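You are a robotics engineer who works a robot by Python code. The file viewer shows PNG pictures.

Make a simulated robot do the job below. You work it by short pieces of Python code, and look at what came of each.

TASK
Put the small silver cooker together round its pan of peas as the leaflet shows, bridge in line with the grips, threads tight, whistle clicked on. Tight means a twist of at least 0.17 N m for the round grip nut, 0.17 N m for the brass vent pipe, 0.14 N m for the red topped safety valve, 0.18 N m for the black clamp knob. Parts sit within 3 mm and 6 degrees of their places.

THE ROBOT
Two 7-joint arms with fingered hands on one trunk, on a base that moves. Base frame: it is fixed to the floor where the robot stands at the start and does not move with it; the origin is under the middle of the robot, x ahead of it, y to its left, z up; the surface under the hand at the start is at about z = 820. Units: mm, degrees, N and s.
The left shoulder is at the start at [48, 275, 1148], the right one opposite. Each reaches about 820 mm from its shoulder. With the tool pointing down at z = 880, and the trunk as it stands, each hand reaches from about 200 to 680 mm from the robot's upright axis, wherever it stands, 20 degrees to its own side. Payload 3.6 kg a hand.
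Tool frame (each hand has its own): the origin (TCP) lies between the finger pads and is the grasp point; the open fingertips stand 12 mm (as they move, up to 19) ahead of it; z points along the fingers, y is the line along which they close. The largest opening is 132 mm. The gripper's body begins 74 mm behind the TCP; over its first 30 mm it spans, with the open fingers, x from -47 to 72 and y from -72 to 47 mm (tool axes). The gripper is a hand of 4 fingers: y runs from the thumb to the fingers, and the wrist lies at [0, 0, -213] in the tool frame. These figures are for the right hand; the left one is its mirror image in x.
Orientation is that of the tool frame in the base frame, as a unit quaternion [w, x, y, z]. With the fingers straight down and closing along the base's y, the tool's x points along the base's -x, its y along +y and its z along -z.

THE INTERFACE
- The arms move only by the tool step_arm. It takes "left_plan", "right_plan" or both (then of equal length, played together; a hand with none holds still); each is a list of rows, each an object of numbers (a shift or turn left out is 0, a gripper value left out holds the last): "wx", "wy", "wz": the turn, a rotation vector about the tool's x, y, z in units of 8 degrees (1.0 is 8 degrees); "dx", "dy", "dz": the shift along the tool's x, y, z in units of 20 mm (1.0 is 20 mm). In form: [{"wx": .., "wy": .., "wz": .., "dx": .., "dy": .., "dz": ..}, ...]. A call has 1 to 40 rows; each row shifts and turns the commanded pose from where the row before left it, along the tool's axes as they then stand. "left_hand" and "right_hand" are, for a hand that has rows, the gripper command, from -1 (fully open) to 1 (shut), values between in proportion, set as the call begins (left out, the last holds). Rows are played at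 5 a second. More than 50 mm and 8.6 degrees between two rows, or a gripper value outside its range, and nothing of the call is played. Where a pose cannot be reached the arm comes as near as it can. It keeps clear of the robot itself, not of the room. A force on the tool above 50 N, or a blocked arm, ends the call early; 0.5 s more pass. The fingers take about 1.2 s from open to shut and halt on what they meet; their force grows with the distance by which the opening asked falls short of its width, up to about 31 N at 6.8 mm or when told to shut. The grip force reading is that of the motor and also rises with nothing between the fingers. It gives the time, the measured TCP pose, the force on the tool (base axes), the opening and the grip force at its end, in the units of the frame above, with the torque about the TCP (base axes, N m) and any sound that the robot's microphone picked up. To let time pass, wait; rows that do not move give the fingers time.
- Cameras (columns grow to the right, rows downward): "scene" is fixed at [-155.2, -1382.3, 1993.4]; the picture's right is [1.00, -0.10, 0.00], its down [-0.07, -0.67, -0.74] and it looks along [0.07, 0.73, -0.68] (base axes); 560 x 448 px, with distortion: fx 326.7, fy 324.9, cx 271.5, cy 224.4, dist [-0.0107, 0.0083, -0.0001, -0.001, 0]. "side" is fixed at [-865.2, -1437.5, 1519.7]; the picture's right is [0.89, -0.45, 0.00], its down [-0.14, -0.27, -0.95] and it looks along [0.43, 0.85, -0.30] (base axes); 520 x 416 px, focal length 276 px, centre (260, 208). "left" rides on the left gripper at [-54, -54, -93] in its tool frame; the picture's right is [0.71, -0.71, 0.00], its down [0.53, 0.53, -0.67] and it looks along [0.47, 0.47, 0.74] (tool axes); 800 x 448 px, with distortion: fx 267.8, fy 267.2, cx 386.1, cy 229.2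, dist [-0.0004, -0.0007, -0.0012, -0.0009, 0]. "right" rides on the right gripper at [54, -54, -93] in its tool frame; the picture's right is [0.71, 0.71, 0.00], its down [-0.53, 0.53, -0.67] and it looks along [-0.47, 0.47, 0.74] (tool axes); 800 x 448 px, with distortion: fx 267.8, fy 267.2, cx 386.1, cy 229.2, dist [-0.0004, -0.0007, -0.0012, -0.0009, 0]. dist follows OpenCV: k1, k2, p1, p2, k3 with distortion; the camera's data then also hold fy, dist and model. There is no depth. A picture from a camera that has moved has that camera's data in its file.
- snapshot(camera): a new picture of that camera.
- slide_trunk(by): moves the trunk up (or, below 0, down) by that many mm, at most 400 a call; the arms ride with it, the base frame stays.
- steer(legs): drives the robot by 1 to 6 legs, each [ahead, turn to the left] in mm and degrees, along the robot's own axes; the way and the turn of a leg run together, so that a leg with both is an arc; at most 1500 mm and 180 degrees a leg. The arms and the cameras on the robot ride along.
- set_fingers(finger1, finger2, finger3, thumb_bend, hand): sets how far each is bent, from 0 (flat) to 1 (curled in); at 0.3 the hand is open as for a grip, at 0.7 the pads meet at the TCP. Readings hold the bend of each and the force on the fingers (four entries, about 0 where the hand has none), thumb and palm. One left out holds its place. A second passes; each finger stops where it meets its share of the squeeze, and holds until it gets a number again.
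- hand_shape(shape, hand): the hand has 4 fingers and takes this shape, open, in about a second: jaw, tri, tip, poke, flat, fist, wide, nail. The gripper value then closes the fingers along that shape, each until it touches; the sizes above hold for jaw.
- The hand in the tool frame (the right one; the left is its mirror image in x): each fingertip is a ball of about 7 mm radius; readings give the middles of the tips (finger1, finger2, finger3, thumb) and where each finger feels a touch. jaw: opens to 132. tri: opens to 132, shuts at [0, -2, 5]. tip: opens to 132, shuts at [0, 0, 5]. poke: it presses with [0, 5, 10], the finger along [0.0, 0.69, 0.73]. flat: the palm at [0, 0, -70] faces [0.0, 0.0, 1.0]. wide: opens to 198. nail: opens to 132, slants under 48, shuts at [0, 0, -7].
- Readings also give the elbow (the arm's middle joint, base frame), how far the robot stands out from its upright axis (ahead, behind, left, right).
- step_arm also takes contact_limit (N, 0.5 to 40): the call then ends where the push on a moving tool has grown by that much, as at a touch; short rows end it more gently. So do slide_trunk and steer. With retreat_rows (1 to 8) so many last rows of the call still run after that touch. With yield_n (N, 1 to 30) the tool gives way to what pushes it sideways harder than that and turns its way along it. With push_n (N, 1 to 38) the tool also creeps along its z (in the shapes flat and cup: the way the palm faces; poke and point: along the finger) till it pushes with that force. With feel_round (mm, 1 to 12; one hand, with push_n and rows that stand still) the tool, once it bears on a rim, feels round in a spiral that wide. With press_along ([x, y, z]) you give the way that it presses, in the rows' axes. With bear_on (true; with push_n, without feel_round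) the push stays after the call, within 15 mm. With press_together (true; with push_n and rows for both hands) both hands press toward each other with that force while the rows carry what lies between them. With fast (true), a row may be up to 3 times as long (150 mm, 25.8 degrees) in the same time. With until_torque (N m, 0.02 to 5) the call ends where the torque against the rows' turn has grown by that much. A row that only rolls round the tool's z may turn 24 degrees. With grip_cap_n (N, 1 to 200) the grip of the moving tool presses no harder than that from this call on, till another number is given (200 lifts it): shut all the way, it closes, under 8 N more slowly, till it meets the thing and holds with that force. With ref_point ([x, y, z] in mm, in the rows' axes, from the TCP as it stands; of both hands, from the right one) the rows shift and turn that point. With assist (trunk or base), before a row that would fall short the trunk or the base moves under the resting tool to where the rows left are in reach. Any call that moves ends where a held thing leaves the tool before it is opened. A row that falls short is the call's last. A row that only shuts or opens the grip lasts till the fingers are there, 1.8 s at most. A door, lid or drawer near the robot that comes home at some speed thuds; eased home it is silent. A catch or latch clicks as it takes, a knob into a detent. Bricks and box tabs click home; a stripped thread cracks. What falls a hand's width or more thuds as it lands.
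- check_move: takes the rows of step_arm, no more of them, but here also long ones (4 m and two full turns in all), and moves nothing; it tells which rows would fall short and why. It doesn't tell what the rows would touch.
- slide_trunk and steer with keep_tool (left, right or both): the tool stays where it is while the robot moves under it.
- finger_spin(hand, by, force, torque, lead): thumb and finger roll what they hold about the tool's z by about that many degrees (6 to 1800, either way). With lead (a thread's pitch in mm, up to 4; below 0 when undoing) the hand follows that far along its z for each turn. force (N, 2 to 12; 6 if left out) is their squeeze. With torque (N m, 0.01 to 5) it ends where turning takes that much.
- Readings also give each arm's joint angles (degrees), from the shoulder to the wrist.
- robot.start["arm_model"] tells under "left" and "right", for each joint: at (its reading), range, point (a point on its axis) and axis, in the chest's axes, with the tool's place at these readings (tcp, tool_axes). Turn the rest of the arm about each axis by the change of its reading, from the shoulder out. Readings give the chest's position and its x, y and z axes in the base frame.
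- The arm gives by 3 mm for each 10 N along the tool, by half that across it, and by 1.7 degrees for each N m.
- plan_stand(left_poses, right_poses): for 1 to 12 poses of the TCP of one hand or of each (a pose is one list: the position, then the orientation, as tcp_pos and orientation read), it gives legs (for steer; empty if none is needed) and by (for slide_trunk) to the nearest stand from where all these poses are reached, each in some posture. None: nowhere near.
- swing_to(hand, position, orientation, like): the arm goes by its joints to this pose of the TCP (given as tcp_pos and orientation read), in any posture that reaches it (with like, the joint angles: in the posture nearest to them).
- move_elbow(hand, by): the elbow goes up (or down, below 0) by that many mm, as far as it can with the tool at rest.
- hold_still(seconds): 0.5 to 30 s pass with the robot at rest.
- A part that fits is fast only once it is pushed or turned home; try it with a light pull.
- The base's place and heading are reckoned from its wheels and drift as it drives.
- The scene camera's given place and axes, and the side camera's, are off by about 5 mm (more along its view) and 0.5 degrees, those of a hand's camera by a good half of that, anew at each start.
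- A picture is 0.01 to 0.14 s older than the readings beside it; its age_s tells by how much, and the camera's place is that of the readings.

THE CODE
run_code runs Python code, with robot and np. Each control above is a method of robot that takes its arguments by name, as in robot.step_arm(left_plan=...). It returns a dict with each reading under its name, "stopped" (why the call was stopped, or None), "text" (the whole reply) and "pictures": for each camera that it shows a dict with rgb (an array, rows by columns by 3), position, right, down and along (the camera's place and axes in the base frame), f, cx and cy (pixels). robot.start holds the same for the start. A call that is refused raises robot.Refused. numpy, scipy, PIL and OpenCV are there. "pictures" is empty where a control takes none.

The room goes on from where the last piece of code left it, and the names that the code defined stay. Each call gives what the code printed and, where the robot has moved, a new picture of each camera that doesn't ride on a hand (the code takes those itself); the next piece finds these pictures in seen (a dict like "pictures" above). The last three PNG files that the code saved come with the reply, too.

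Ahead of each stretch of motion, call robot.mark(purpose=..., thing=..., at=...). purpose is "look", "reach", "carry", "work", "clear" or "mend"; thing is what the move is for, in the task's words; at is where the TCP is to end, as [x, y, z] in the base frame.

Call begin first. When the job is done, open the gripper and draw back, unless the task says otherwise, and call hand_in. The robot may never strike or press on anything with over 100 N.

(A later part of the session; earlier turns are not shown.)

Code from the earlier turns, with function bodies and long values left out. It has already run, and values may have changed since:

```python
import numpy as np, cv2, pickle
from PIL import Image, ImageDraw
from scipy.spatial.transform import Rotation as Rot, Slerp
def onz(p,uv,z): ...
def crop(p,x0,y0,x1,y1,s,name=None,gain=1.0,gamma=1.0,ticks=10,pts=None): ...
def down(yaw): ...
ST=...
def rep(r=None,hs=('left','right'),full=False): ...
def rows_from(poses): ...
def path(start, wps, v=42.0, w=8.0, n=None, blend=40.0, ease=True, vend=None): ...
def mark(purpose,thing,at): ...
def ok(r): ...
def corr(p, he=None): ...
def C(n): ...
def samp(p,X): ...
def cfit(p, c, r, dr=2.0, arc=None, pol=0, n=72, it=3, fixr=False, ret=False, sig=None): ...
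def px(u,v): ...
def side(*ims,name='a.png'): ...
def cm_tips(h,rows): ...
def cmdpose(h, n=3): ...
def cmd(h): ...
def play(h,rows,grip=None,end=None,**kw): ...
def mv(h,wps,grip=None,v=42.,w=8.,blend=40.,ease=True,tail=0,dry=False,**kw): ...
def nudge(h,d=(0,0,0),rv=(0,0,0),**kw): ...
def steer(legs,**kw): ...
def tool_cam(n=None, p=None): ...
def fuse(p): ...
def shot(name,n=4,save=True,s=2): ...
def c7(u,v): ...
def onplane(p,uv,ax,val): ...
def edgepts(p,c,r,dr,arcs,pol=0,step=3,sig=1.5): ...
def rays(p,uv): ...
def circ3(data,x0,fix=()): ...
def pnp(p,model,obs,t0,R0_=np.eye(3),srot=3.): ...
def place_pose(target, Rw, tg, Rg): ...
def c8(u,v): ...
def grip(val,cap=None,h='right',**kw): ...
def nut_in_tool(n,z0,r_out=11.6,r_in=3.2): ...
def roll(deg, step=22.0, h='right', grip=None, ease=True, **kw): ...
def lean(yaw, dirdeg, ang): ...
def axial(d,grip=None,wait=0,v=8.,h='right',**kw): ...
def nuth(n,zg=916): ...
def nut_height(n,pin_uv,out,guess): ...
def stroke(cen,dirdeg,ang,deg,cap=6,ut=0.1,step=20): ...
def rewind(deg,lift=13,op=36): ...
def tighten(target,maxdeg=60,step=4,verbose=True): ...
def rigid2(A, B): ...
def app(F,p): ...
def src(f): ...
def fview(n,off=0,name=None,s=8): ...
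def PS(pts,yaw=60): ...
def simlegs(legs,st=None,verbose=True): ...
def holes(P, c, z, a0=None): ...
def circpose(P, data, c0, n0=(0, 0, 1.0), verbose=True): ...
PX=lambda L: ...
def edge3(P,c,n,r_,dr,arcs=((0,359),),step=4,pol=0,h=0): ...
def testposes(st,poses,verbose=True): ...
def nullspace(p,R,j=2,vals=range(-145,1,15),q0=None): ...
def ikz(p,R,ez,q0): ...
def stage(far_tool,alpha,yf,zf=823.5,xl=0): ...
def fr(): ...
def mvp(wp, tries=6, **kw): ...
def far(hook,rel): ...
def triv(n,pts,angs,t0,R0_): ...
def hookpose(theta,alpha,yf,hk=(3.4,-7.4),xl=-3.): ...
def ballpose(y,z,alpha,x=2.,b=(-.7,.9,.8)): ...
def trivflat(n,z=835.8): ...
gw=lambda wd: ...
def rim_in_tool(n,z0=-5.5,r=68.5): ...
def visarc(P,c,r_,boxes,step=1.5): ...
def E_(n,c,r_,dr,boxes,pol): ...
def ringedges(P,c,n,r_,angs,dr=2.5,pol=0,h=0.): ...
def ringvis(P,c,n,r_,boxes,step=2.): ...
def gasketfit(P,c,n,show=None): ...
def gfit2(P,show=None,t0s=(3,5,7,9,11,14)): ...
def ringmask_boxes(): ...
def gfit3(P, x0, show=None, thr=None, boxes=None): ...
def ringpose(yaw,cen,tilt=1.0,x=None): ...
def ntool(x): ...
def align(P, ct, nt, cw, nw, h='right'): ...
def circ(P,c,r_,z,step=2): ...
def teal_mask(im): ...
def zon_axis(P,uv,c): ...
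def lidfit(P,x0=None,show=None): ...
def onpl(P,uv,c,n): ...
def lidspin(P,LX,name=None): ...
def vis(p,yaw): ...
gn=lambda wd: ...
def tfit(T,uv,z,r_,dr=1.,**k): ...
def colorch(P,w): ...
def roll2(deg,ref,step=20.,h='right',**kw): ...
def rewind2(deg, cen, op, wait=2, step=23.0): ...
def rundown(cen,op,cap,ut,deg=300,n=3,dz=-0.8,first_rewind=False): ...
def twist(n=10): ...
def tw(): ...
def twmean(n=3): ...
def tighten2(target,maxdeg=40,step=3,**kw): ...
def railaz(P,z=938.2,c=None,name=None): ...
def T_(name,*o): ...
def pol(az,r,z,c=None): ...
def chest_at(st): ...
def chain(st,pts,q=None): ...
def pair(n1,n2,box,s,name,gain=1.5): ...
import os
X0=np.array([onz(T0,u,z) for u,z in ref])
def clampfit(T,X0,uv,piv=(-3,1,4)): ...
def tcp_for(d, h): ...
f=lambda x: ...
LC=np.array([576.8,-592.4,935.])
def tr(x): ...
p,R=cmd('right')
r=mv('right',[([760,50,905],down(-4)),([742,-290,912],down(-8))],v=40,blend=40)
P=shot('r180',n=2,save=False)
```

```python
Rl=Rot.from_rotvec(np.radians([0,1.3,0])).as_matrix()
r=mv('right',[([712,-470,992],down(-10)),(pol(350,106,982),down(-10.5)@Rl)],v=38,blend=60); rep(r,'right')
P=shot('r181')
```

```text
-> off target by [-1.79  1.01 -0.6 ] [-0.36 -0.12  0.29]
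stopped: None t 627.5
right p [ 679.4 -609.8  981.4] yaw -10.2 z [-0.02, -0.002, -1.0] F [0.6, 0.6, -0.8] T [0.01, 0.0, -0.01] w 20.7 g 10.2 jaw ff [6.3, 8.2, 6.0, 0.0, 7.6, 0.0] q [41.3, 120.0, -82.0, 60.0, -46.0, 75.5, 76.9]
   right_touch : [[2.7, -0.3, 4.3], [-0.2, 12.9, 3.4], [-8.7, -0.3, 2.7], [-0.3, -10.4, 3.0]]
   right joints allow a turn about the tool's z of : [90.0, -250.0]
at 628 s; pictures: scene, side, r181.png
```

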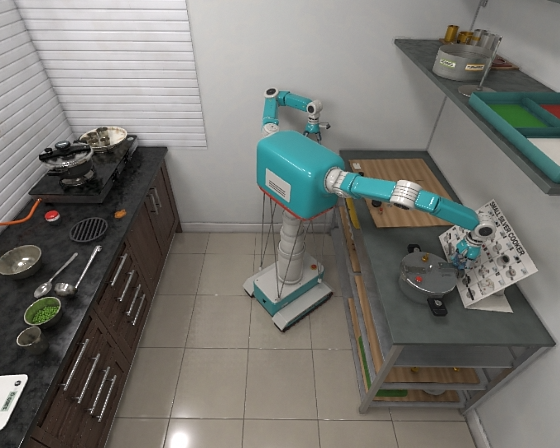

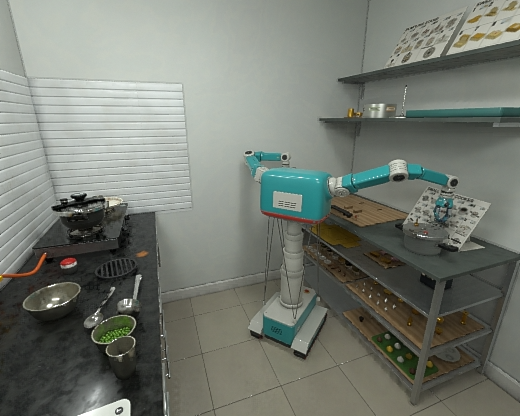

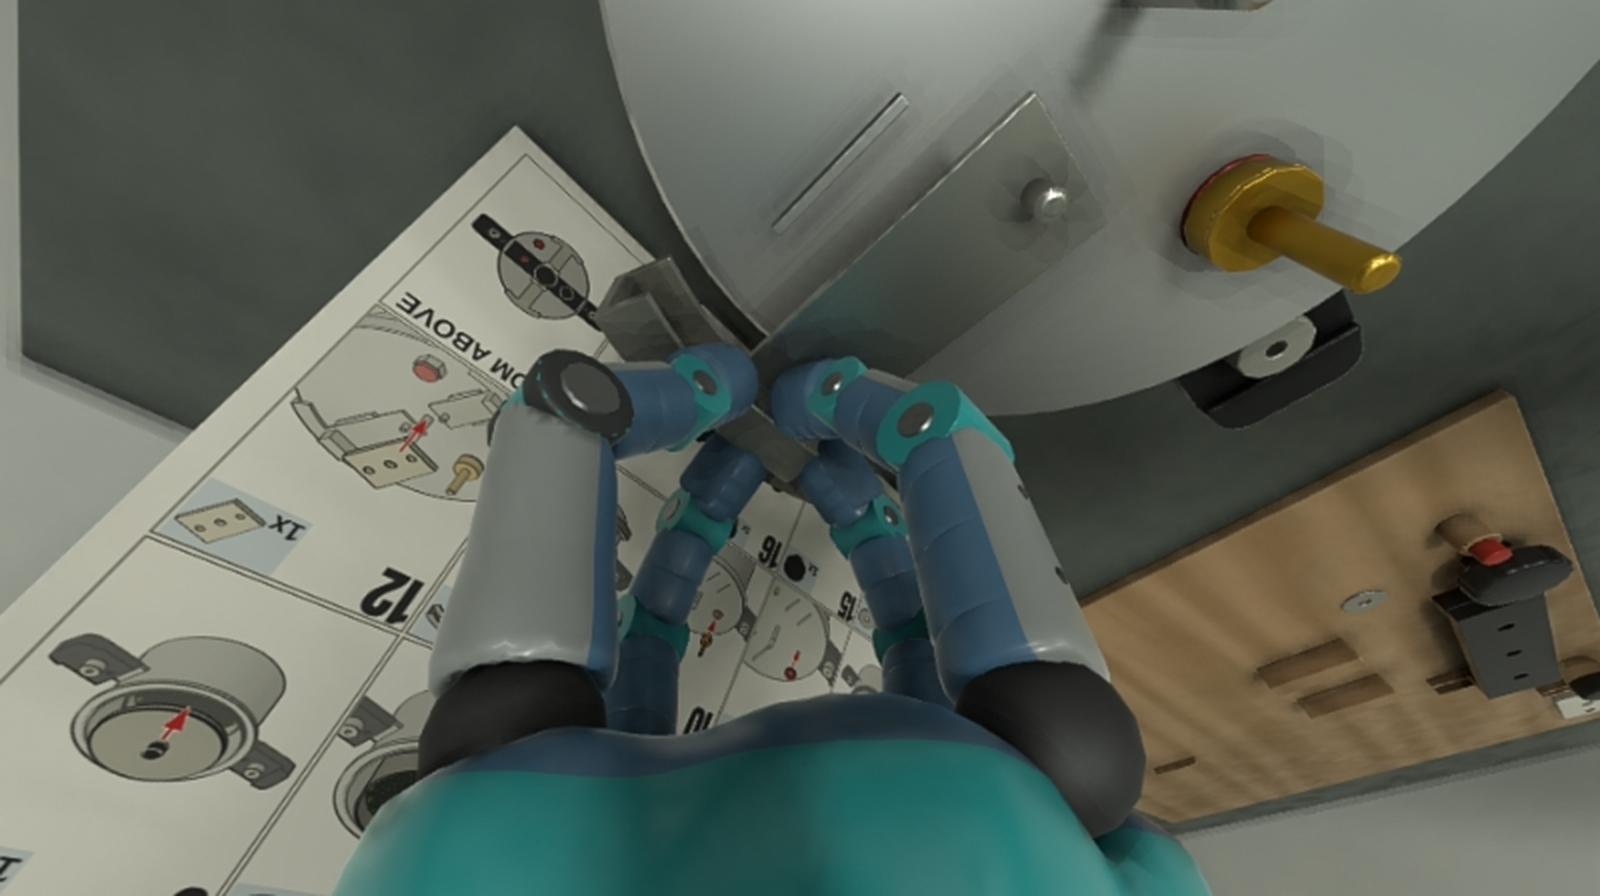

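```python
P=C('r181'); print(P['tp'][0],cmd('right')[0])
o=cfit(P,[LC[0],LC[1],935],107.15,4,arc=np.r_[np.arange(298,338,1.5),np.arange(50,70,1.5),np.arange(88,112,1.5)]); print(o); c0=o['c']
nut=cfit(P,onz(P,px(1276,349),912.3),3.2,1.2); print(nut, np.degrees(np.arctan2(*(nut['c']-c0)[[1,0]]))%360,np.linalg.norm((nut['c']-c0)[:2]))
crop(P,375,30,570,130,7,name='b.png',gain=1.3)
crop(P,285,115,365,190,10,name='a.png',gain=1.6)
```

```text
[ 679.22 -609.25  981.53] [ 681.19 -610.81  982.  ]
{'c': array([ 573.04, -595.18,  935.  ]), 'r': 107.65290366121391, 'med': 0.09201392682101783, 'n': 50, 'uv': array([568.81, -12.32])}
{'c': array([ 593.28, -455.  ,  912.3 ]), 'r': 3.099249601330248, 'med': 0.12309956925465526, 'n': 72, 'uv': array([637.8 , 174.02])} 81.78303275426488 141.6308367235709
at 628 s; pictures: b.png, a.png
```

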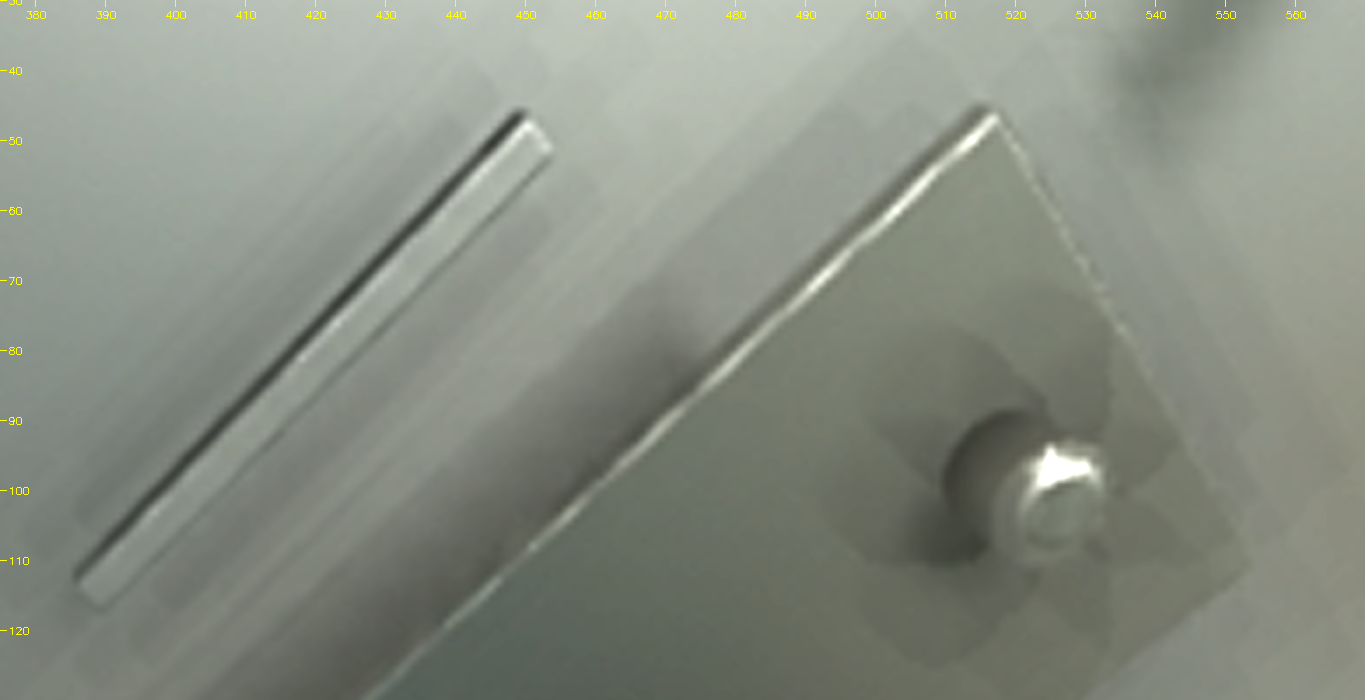

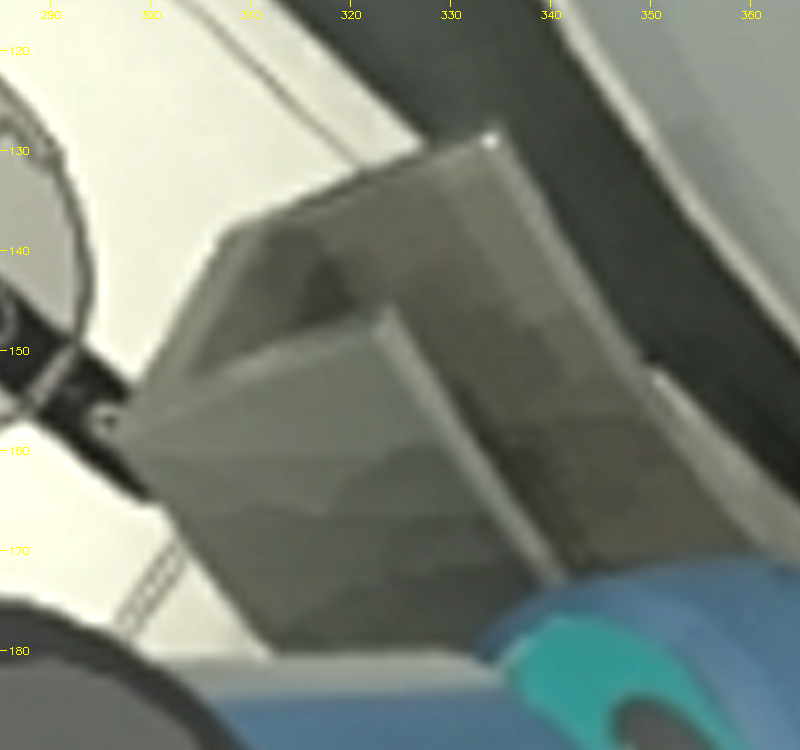

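```python
o=cfit(P,[c0[0],c0[1],935.6],107.15,2,arc=np.r_[np.arange(298,338,1.5),np.arange(50,70,1.5),np.arange(88,112,1.5)]); print(o); c0=o['c']
a,b,c,d=[onz(P,q_,938.6) for q_ in [(450.5,47),(453.8,51.3),(386,113.5),(389.5,117)]]
v=(c+d-a-b)/2; az=np.degrees(np.arctan2(v[1],v[0])); print(az,np.linalg.norm(v))
for az_ in (-10.8,-10.4,-10,-9.6):
    n_=np.array([-np.sin(np.radians(az_)),np.cos(np.radians(az_)),0]); print(az_,[round(float((x-c0)@n_),2) for x in (a,b,c,d)])
vb=cfit(P,[582,-535,948],11.5,2.5); print('vent',vb,np.degrees(np.arctan2(*(vb['c']-c0)[[1,0]])))
X1=clampfit(tool_cam('r181'),X0,[(517.7,46.6),(553.6,110.3),(526.0,103.2),(295.8,158.8),(322.3,148.8),(334.6,127.5)]); print(X1)
```

```text
{'c': array([ 573.2 , -595.43,  935.6 ]), 'r': 107.21465714527551, 'med': 0.09234464210479842, 'n': 50, 'uv': array([568.87, -12.4 ])}
-10.594227861330262 39.17295913548434
-10.8 [-17.53, -15.24, -17.46, -15.03]
-10.4 [-17.84, -15.55, -18.05, -15.61]
-10 [-18.16, -15.87, -18.64, -16.2]
-9.6 [-18.47, -16.18, -19.22, -16.78]
vent {'c': array([ 584.5 , -536.18,  948.  ]), 'r': 11.514543868922464, 'med': 0.18859252265944448, 'n': 65, 'uv': array([631.87, 111.19])} 79.20368743398065
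shift [-0.4  -0.08  0.23] turn [-0.76 -1.64  0.17] res 1.07
[[ 75.95 -13.66  15.5 ]
 [ 76.23  15.76  15.12]
 [ 68.49   1.21   7.08]
 [-11.99 -44.8   13.39]
 [ -0.13 -39.29  13.66]
 [  0.35 -38.21  37.17]]
at 628 s; pictures: none, as the robot has not moved
```

```python
LC=np.array([573.2,-595.4,935.6]); AZ=-10.3
u=np.array([np.cos(np.radians(AZ)),np.sin(np.radians(AZ)),0]); n=np.array([-u[1],u[0],0])
Et=(X1[0]+X1[1])/2
Rc1=down(-11.3)@Rot.from_rotvec(np.radians([0.5,1.6,0])).as_matrix()
off=(cmd('right')[0]-P['tp'][0])*.7
print(tcp_for(15.5,6),off)
r=mv('right',[(tcp_for(15.5,20)+off,Rc1),(tcp_for(15.5,6)+off,Rc1)],v=10,blend=6); rep(r,'right')
P=shot('r182',save=False); print(P['tp'][0])
crop(P,385,35,565,200,7,name='a.png',gain=1.4)
o=cfit(P,LC,107.15,3,arc=np.r_[np.arange(308,330,1.),np.arange(45,62,1.5),np.arange(85,100,1.5)]); print(o)
crop(P,285,115,365,190,10,name='b.png',gain=1.6)
```

```text
[ 677.05 -616.57  957.79] [ 1.38 -1.09  0.33]
   -> off target by [-0.53  2.76 -0.31] [ 0.22 -0.06  0.16]
stopped: None t 628.9
right p [ 677.9 -614.9  957.8] yaw -11.1 z [-0.028, 0.001, -1.0] F [-0.8, -0.2, -1.4] T [0.0, 0.01, 0.0] w 21.6 g 10.0 jaw ff [6.4, 8.2, 6.1, 0.1, 7.7, 0.1] q [40.0, 117.9, -84.8, 59.0, -43.6, 72.8, 76.2]
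   right_touch : [[2.3, 0.1, 4.1], [0.4, 12.8, 2.5], [-9.3, 0.2, 3.6], [0.5, -11.7, 4.1]]
   right joints allow a turn about the tool's z of : [90.0, -250.0]
[ 677.86 -614.72  957.65]
{'c': array([ 572.9 , -595.41,  935.6 ]), 'r': 107.09914889879589, 'med': 0.08601600505227225, 'n': 40, 'uv': array([607.79,  -2.59])}
at 629 s; pictures: scene, side, a.png, b.png
```

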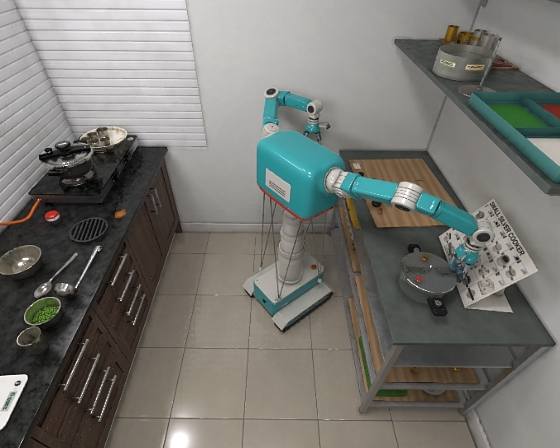

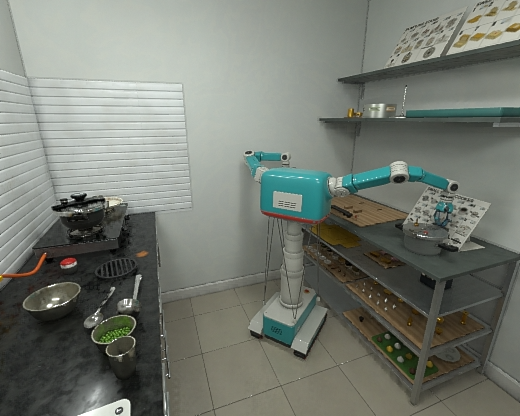

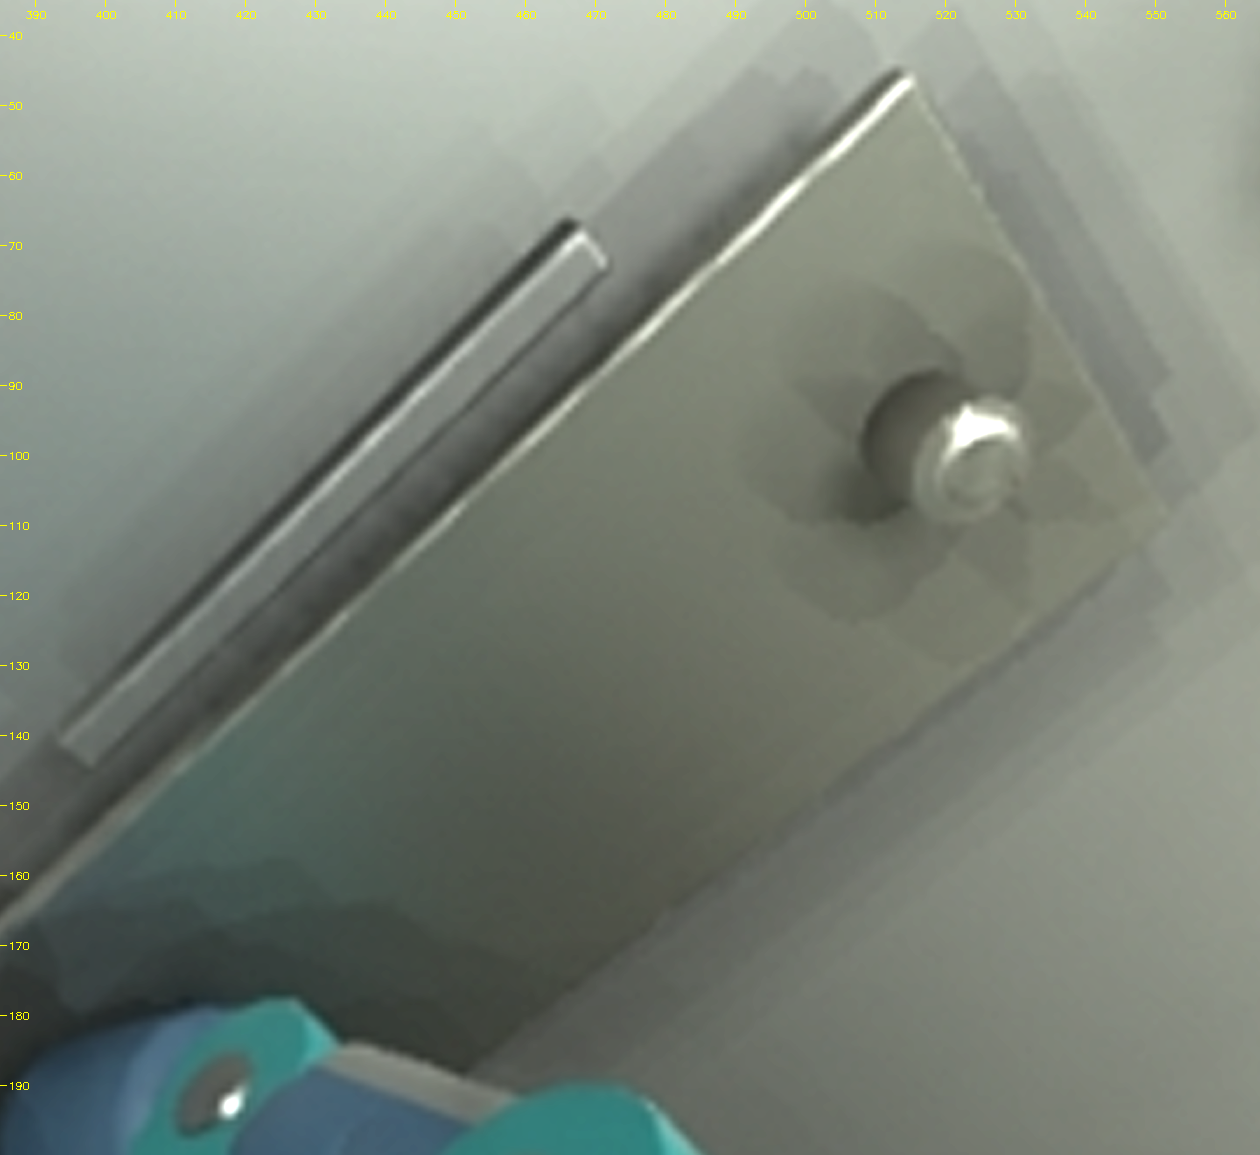

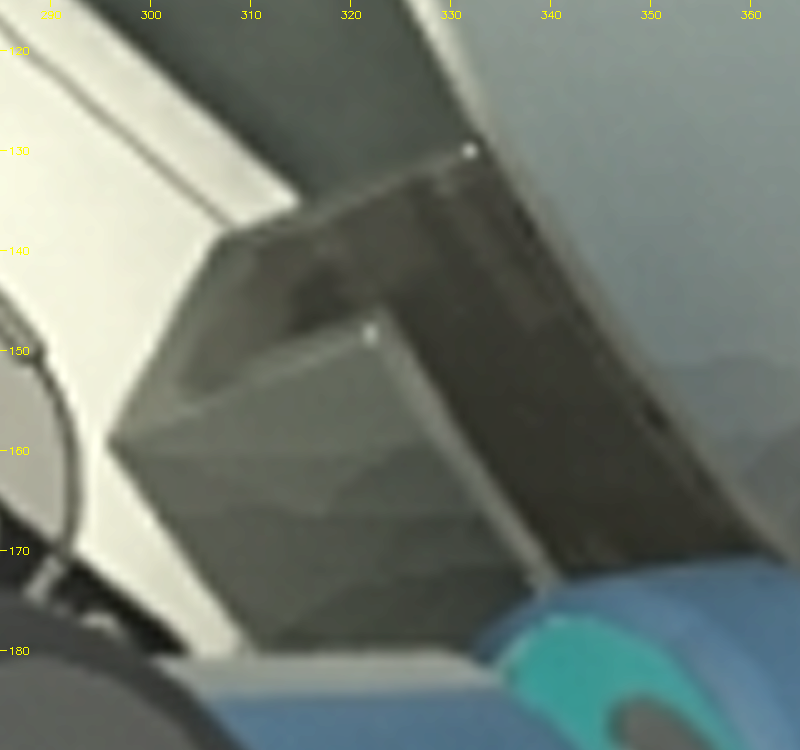

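```python
X1=clampfit(tool_cam('r182'),X0,[(515.5,46.0),(551.7,108.7),(524.8,102.0),(295.6,158.9),(322.2,148.8),(332.6,128.7)])
p,R=P['tp']; W=p+X1@R.T; cc=o['c']*[1,1,0]
f=lambda x:(round(float((x-cc)@u),1),round(float((x-cc)@n),2),round(float(x[2]),1))
print('rails',[f(onz(P,q_,938.6)) for q_ in [(468,68),(472,72.8),(394,141),(398,144.7)]])
print('clamp',[f(x) for x in W])
print('edges',[f(onz(P,q_,z)) for q_,z in [((515.5,46),W[0][2]),((470,88.5),W[0][2]+.4),((400,154.5),W[0][2]+1.2),((551.7,108.7),W[1][2]),((500,151),W[1][2]+.5),((455,186),W[1][2]+1)]])
```

```text
shift [-0.2  -0.14  0.01] turn [-0.48 -3.    0.21] res 0.2
rails [(45.1, -17.86, 938.6), (44.9, -15.44, 938.6), (84.1, -18.09, 938.6), (84.1, -15.6, 938.6)]
clamp [(30.2, -12.84, 942.9), (30.4, 16.58, 943.0), (37.9, 1.99, 951.1), (117.6, -45.37, 944.8), (105.8, -39.67, 944.5), (105.2, -38.83, 921.0)]
edges [(30.1, -12.85, 942.9), (48.8, -13.21, 943.3), (85.1, -13.68, 944.1), (30.5, 16.59, 943.0), (54.0, 17.1, 943.5), (78.2, 16.85, 944.0)]
at 629 s; pictures: none, as the robot has not moved
```

```python
p,R=cmd('right')
t=p-n*1.7
r=mv('right',[(t+[0,0,-.2],R),(t+[0,0,-6.6],R)],v=2.2,blend=.5,contact_limit=3.5,tail=1); rep(r,'right')
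P=shot('r183',save=False); print(P['tp'][0],cmd('right')[0])
crop(P,385,35,565,200,7,name='a.png',gain=1.4)
crop(P,285,115,365,190,10,name='b.png',gain=1.6)
```

```text
-> off target by [-0.52  1.63  0.39] [0.01 0.08 0.16]
stopped: None t 631.4
right p [ 677.6 -617.7  951.9] yaw -11.1 z [-0.03, -0.003, -1.0] F [-0.2, 0.0, 1.0] T [-0.03, 0.06, 0.03] w 21.9 g 9.9 jaw ff [9.6, 7.7, 5.6, 0.0, 7.7, 0.0] q [39.6, 117.4, -85.5, 58.8, -43.0, 72.0, 75.8]
   right_touch : [[3.7, -1.0, 6.4], [-0.5, 12.9, 2.8], [-8.9, -0.5, 1.9], [-0.1, -11.4, 4.4]]
   right joints allow a turn about the tool's z of : [90.0, -250.0]
[ 677.28 -616.9   952.14] [ 678.12 -619.33  951.51]
at 631 s; pictures: scene, side, a.png, b.png
```

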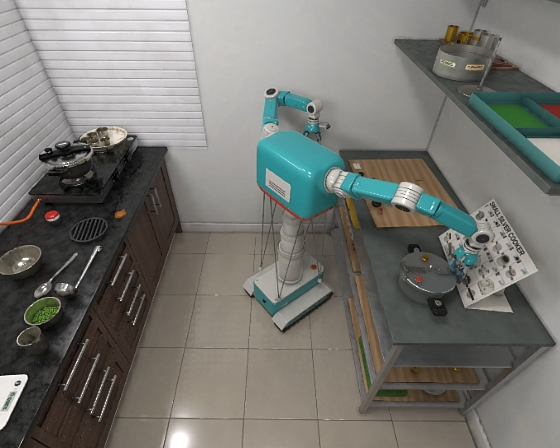

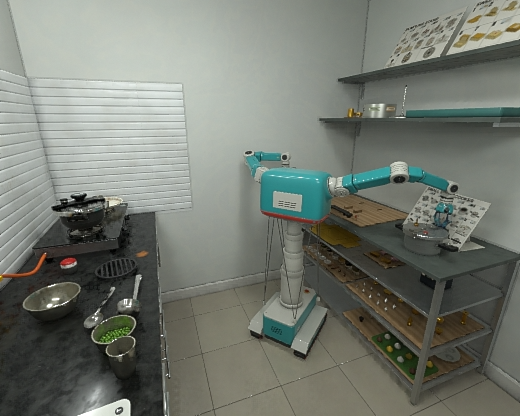

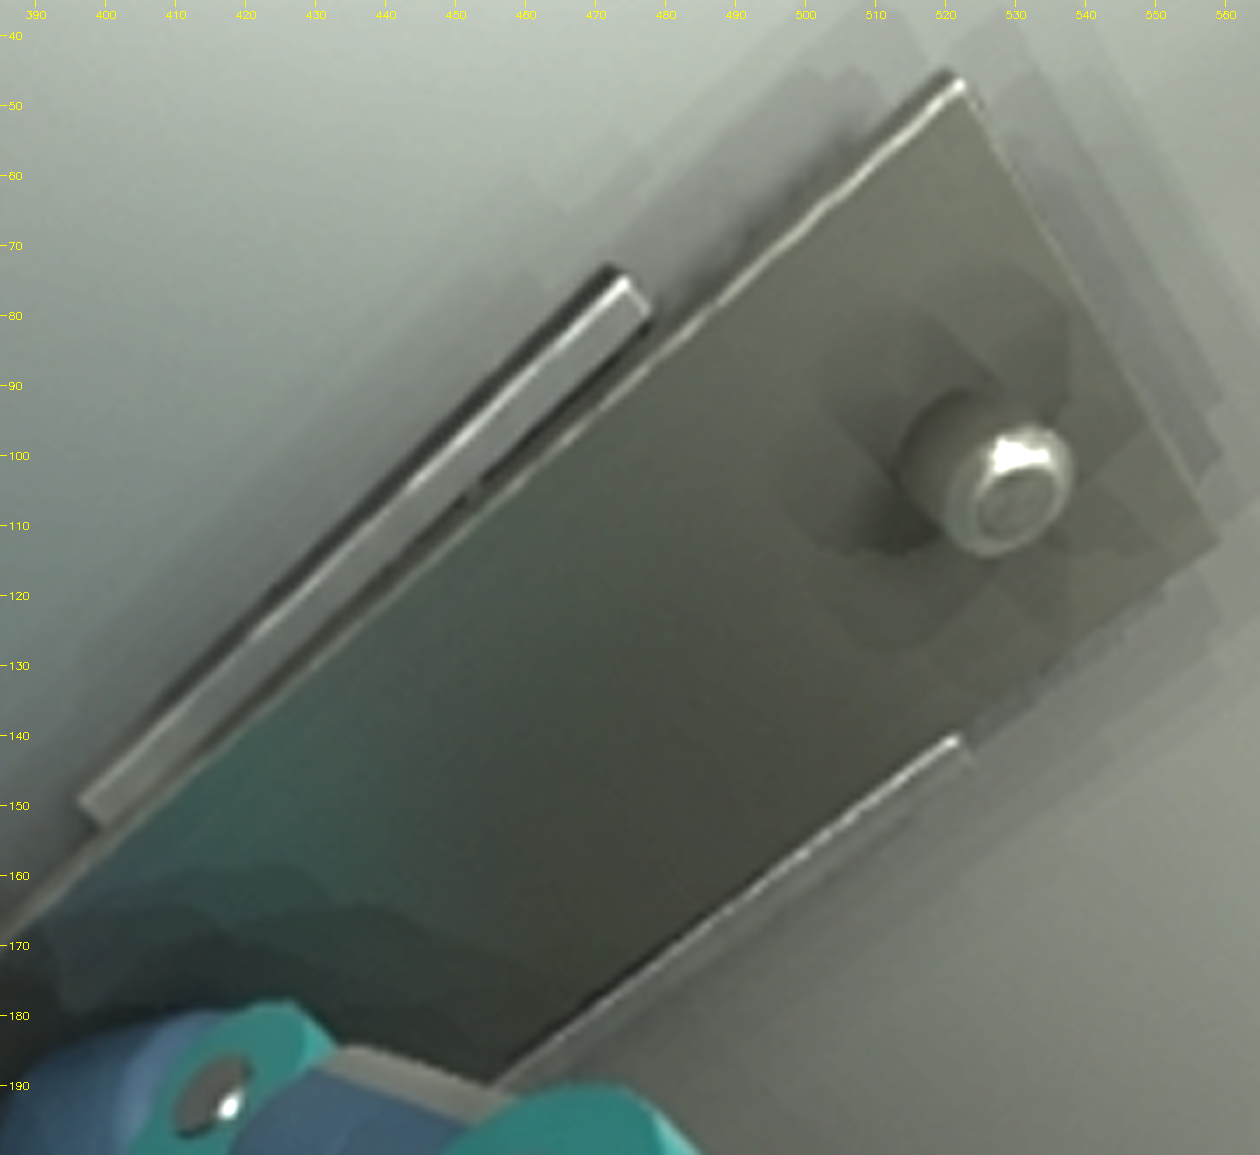

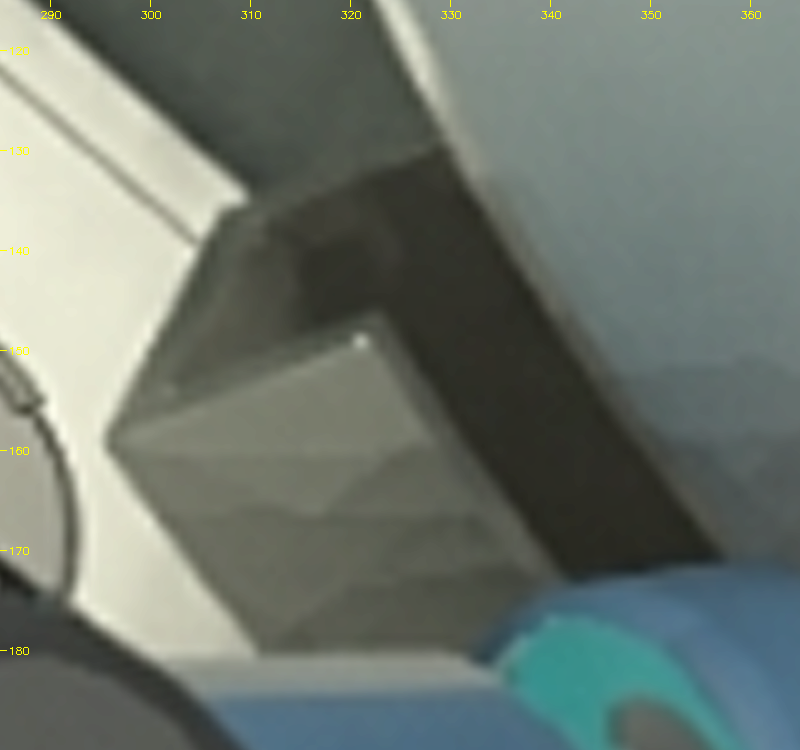

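```python
X1=clampfit(tool_cam('r183'),X0,[(522.8,47.3),(559.2,112.0),(529.8,106.8),(295.3,159),(321.4,149.2),None])
p,R=P['tp']; W=p+X1@R.T
o=cfit(P,LC,107.15,3,arc=np.r_[np.arange(310,330,1.),np.arange(45,60,1.5),np.arange(86,100,1.5)]); print(o); cc=o['c']*[1,1,0]
print('rails',[f(onz(P,q_,938.6)) for q_ in [(474,74.8),(478.2,79.5),(396.3,149.5),(400.5,153.3),(521.5,140.5),(524.3,144.5),(460,186.5)]])
print('clamp',[f(x) for x in W])
print('edges',[f(onz(P,q_,z)) for q_,z in [((522.8,47.3),W[0][2]),((470,93.5),W[0][2]-.5),((400,156),W[0][2]-1.2),((559.2,112),W[1][2]),((524,138.5),W[1][2]-.3),((460,185),W[1][2]-1)]])
Image.fromarray(P['rgb']).resize((1600,896),Image.LANCZOS).save('a.png')
```

```text
shift [-0.53 -0.16 -0.07] turn [0.92 1.16 0.12] res 0.31
{'c': array([ 572.69, -595.99,  935.6 ]), 'r': 107.47216930076311, 'med': 0.07204568793189026, 'n': 37, 'uv': array([620.23,   2.1 ])}
rails [(45.1, -17.88, 938.6), (44.9, -15.48, 938.6), (84.5, -18.13, 938.6), (84.5, -15.58, 938.6), (45.2, 17.45, 938.6), (45.2, 19.97, 938.6), (76.6, 17.02, 938.6)]
clamp [(29.9, -14.78, 943.6), (30.0, 14.63, 942.9), (38.2, 0.26, 950.8), (117.3, -47.26, 940.0), (105.5, -41.57, 940.5), (103.2, -41.33, 917.0)]
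edges [(29.9, -14.75, 943.6), (49.9, -15.45, 943.1), (84.4, -16.27, 942.4), (30.1, 14.68, 942.9), (44.4, 14.73, 942.6), (75.4, 14.16, 941.9)]
at 631 s; pictures: a.png
```

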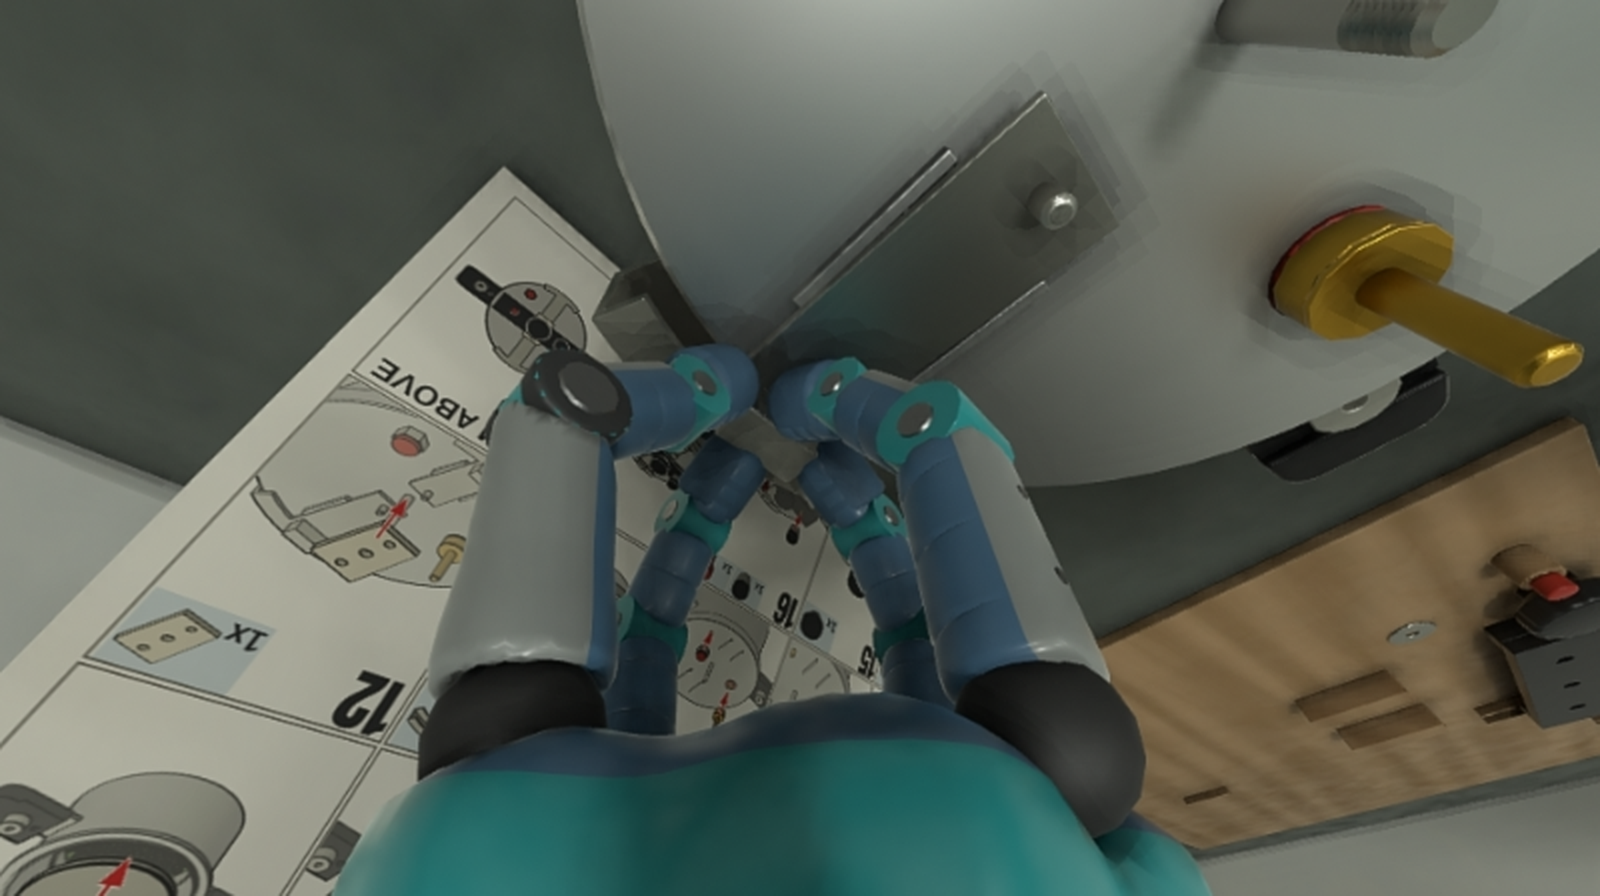

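```python
p,R=cmd('right')
R2=R@Rot.from_rotvec(np.radians([-.8,-2.8,0])).as_matrix()
piv=np.array([-3,1,13.])
t=p+n*1.4+[0,0,.4]; t2=t+R@piv-R2@piv+[0,0,-1.6]
rows=rows_from([(p,R),(t,R),(t,R)]+path((t,R),[(t2,R2)],v=1,w=1,ease=False)[1:])
r=play('right',rows+[dict(dx=0.)],None,(t2,R2),contact_limit=4); rep(r,'right')
P=shot('r184',save=False); print(P['tp'][0],cmd('right')[0])
crop(P,385,35,575,200,7,name='a.png',gain=1.4)
crop(P,285,115,365,190,10,name='b.png',gain=1.6)
```

```text
stopped: None t 633.1
right p [ 678.1 -616.3  949.3] yaw -11.3 z [0.018, -0.004, -1.0] F [0.6, 0.2, 0.8] T [0.03, 0.04, 0.01] w 20.3 g 10.0 jaw ff [8.0, 8.2, 5.6, 0.0, 8.4, 0.1] q [39.5, 119.4, -87.1, 62.4, -40.7, 67.4, 75.4]
   right_touch : [[3.0, 0.0, 5.1], [0.3, 13.4, 3.0], [-9.1, -0.3, 1.9], [-0.2, -11.0, 4.4]]
   right joints allow a turn about the tool's z of : [100.0, -250.0]
[ 678.26 -616.17  948.86] [ 677.71 -618.01  950.16]
at 633 s; pictures: scene, side, a.png, b.png
```

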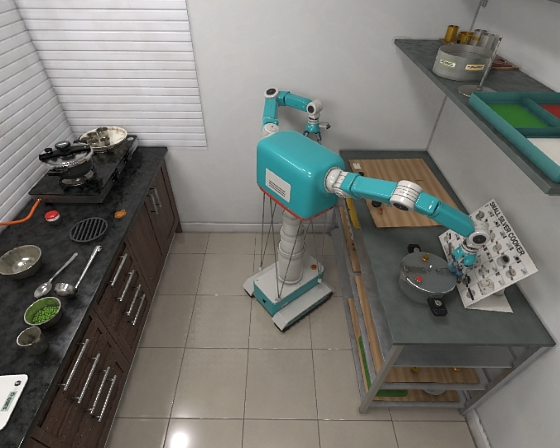

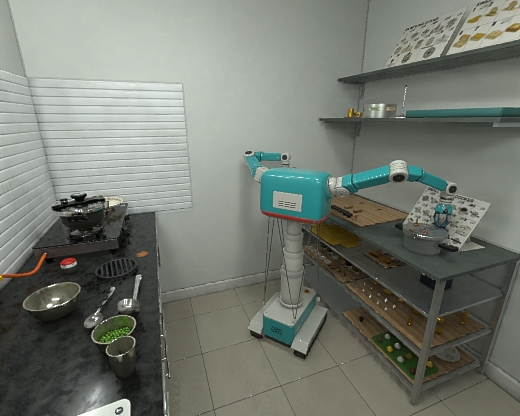

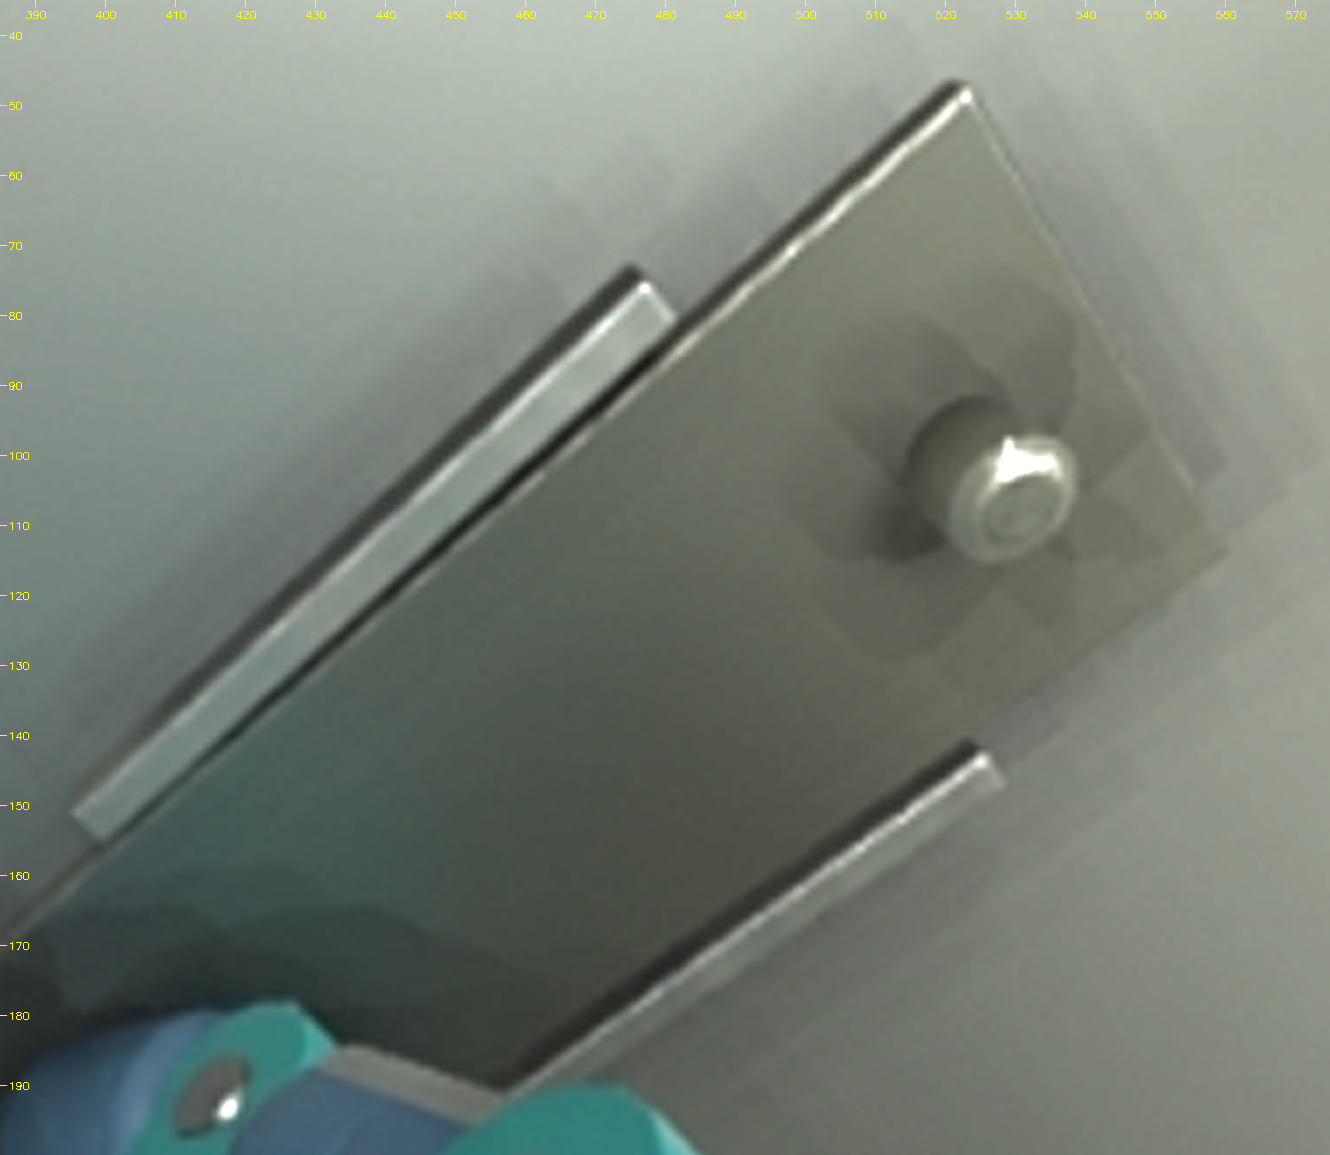

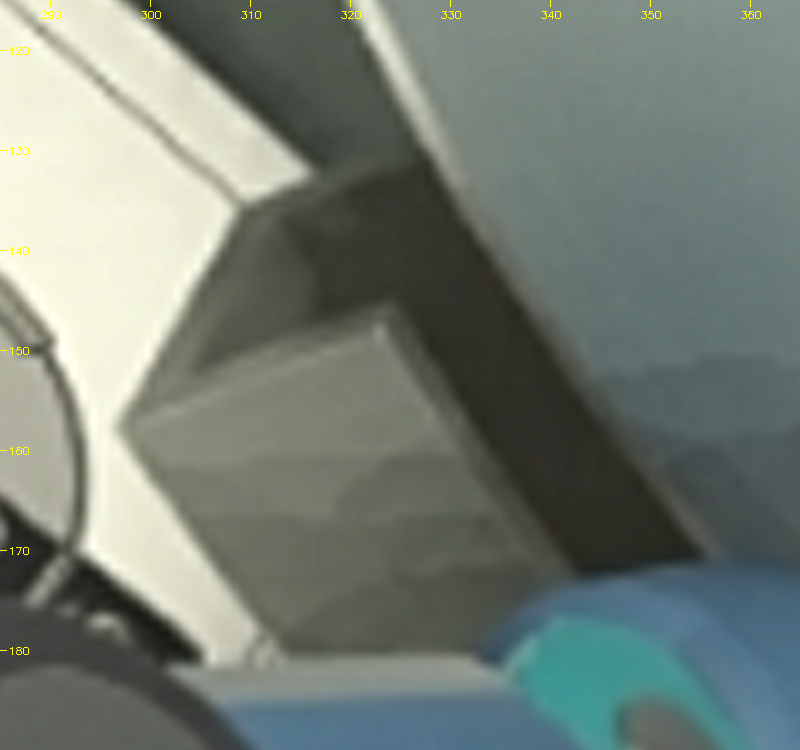

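```python
o=cfit(P,LC,107.15,3,arc=np.r_[np.arange(310,330,1.),np.arange(45,60,1.5),np.arange(86,100,1.5)]); print(o)
sb=cfit(P,o['c'],4.05,1.0,arc=(250,380),fixr=True,pol=1); pb=cfit(P,onz(P,(524,101),938.6),2.98,1.0,arc=(230,380),pol=1,fixr=True); print(sb['c'],pb['c'],(pb['c']-o['c'])@u,(pb['c']-o['c'])@n)
d=float((pb['c']-o['c'])@u)-23.0
assert 13<d<17
p,R=cmd('right')
mark('work','clamp',p-u*d)
r=mv('right',[(p-u*2+[0,0,.8]+n*.4,R),(p-u*d+[0,0,.8]+n*.6,R)],v=3,blend=1,contact_limit=3,tail=1); rep(r,'right')
P=shot('r185'); print(P['tp'][0],cmd('right')[0])
```

```text
{'c': array([ 573.82, -596.73,  935.6 ]), 'r': 106.65734794989179, 'med': 0.0842213922745998, 'n': 34, 'uv': array([637.7 ,  -2.51])}
[ 574.28 -595.75  935.6 ] [ 611.54 -602.67  938.6 ] 38.17328678492304 0.8989624398979431
   -> off target by [ 0.01  2.2  -0.96] [-0.28  0.22  0.05]
stopped: None t 635.2
right p [ 662.9 -612.5  950. ] yaw -11.3 z [0.018, -0.004, -1.0] F [-0.5, -0.2, -1.5] T [-0.03, 0.0, 0.01] w 20.5 g 10.9 jaw ff [6.6, 7.8, 5.2, 0.0, 8.2, 0.0] q [45.0, 122.7, -91.8, 68.0, -42.9, 65.7, 77.1]
   right_touch : [[2.4, 0.2, 3.8], [0.3, 12.6, 2.2], [-8.9, 0.1, 3.2], [0.4, -10.9, 4.3]]
   right joints allow a turn about the tool's z of : [100.0, -250.0]
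[ 663.11 -612.77  950.32] [ 662.89 -614.7   950.96]
at 635 s; pictures: scene, side, r185.png
```

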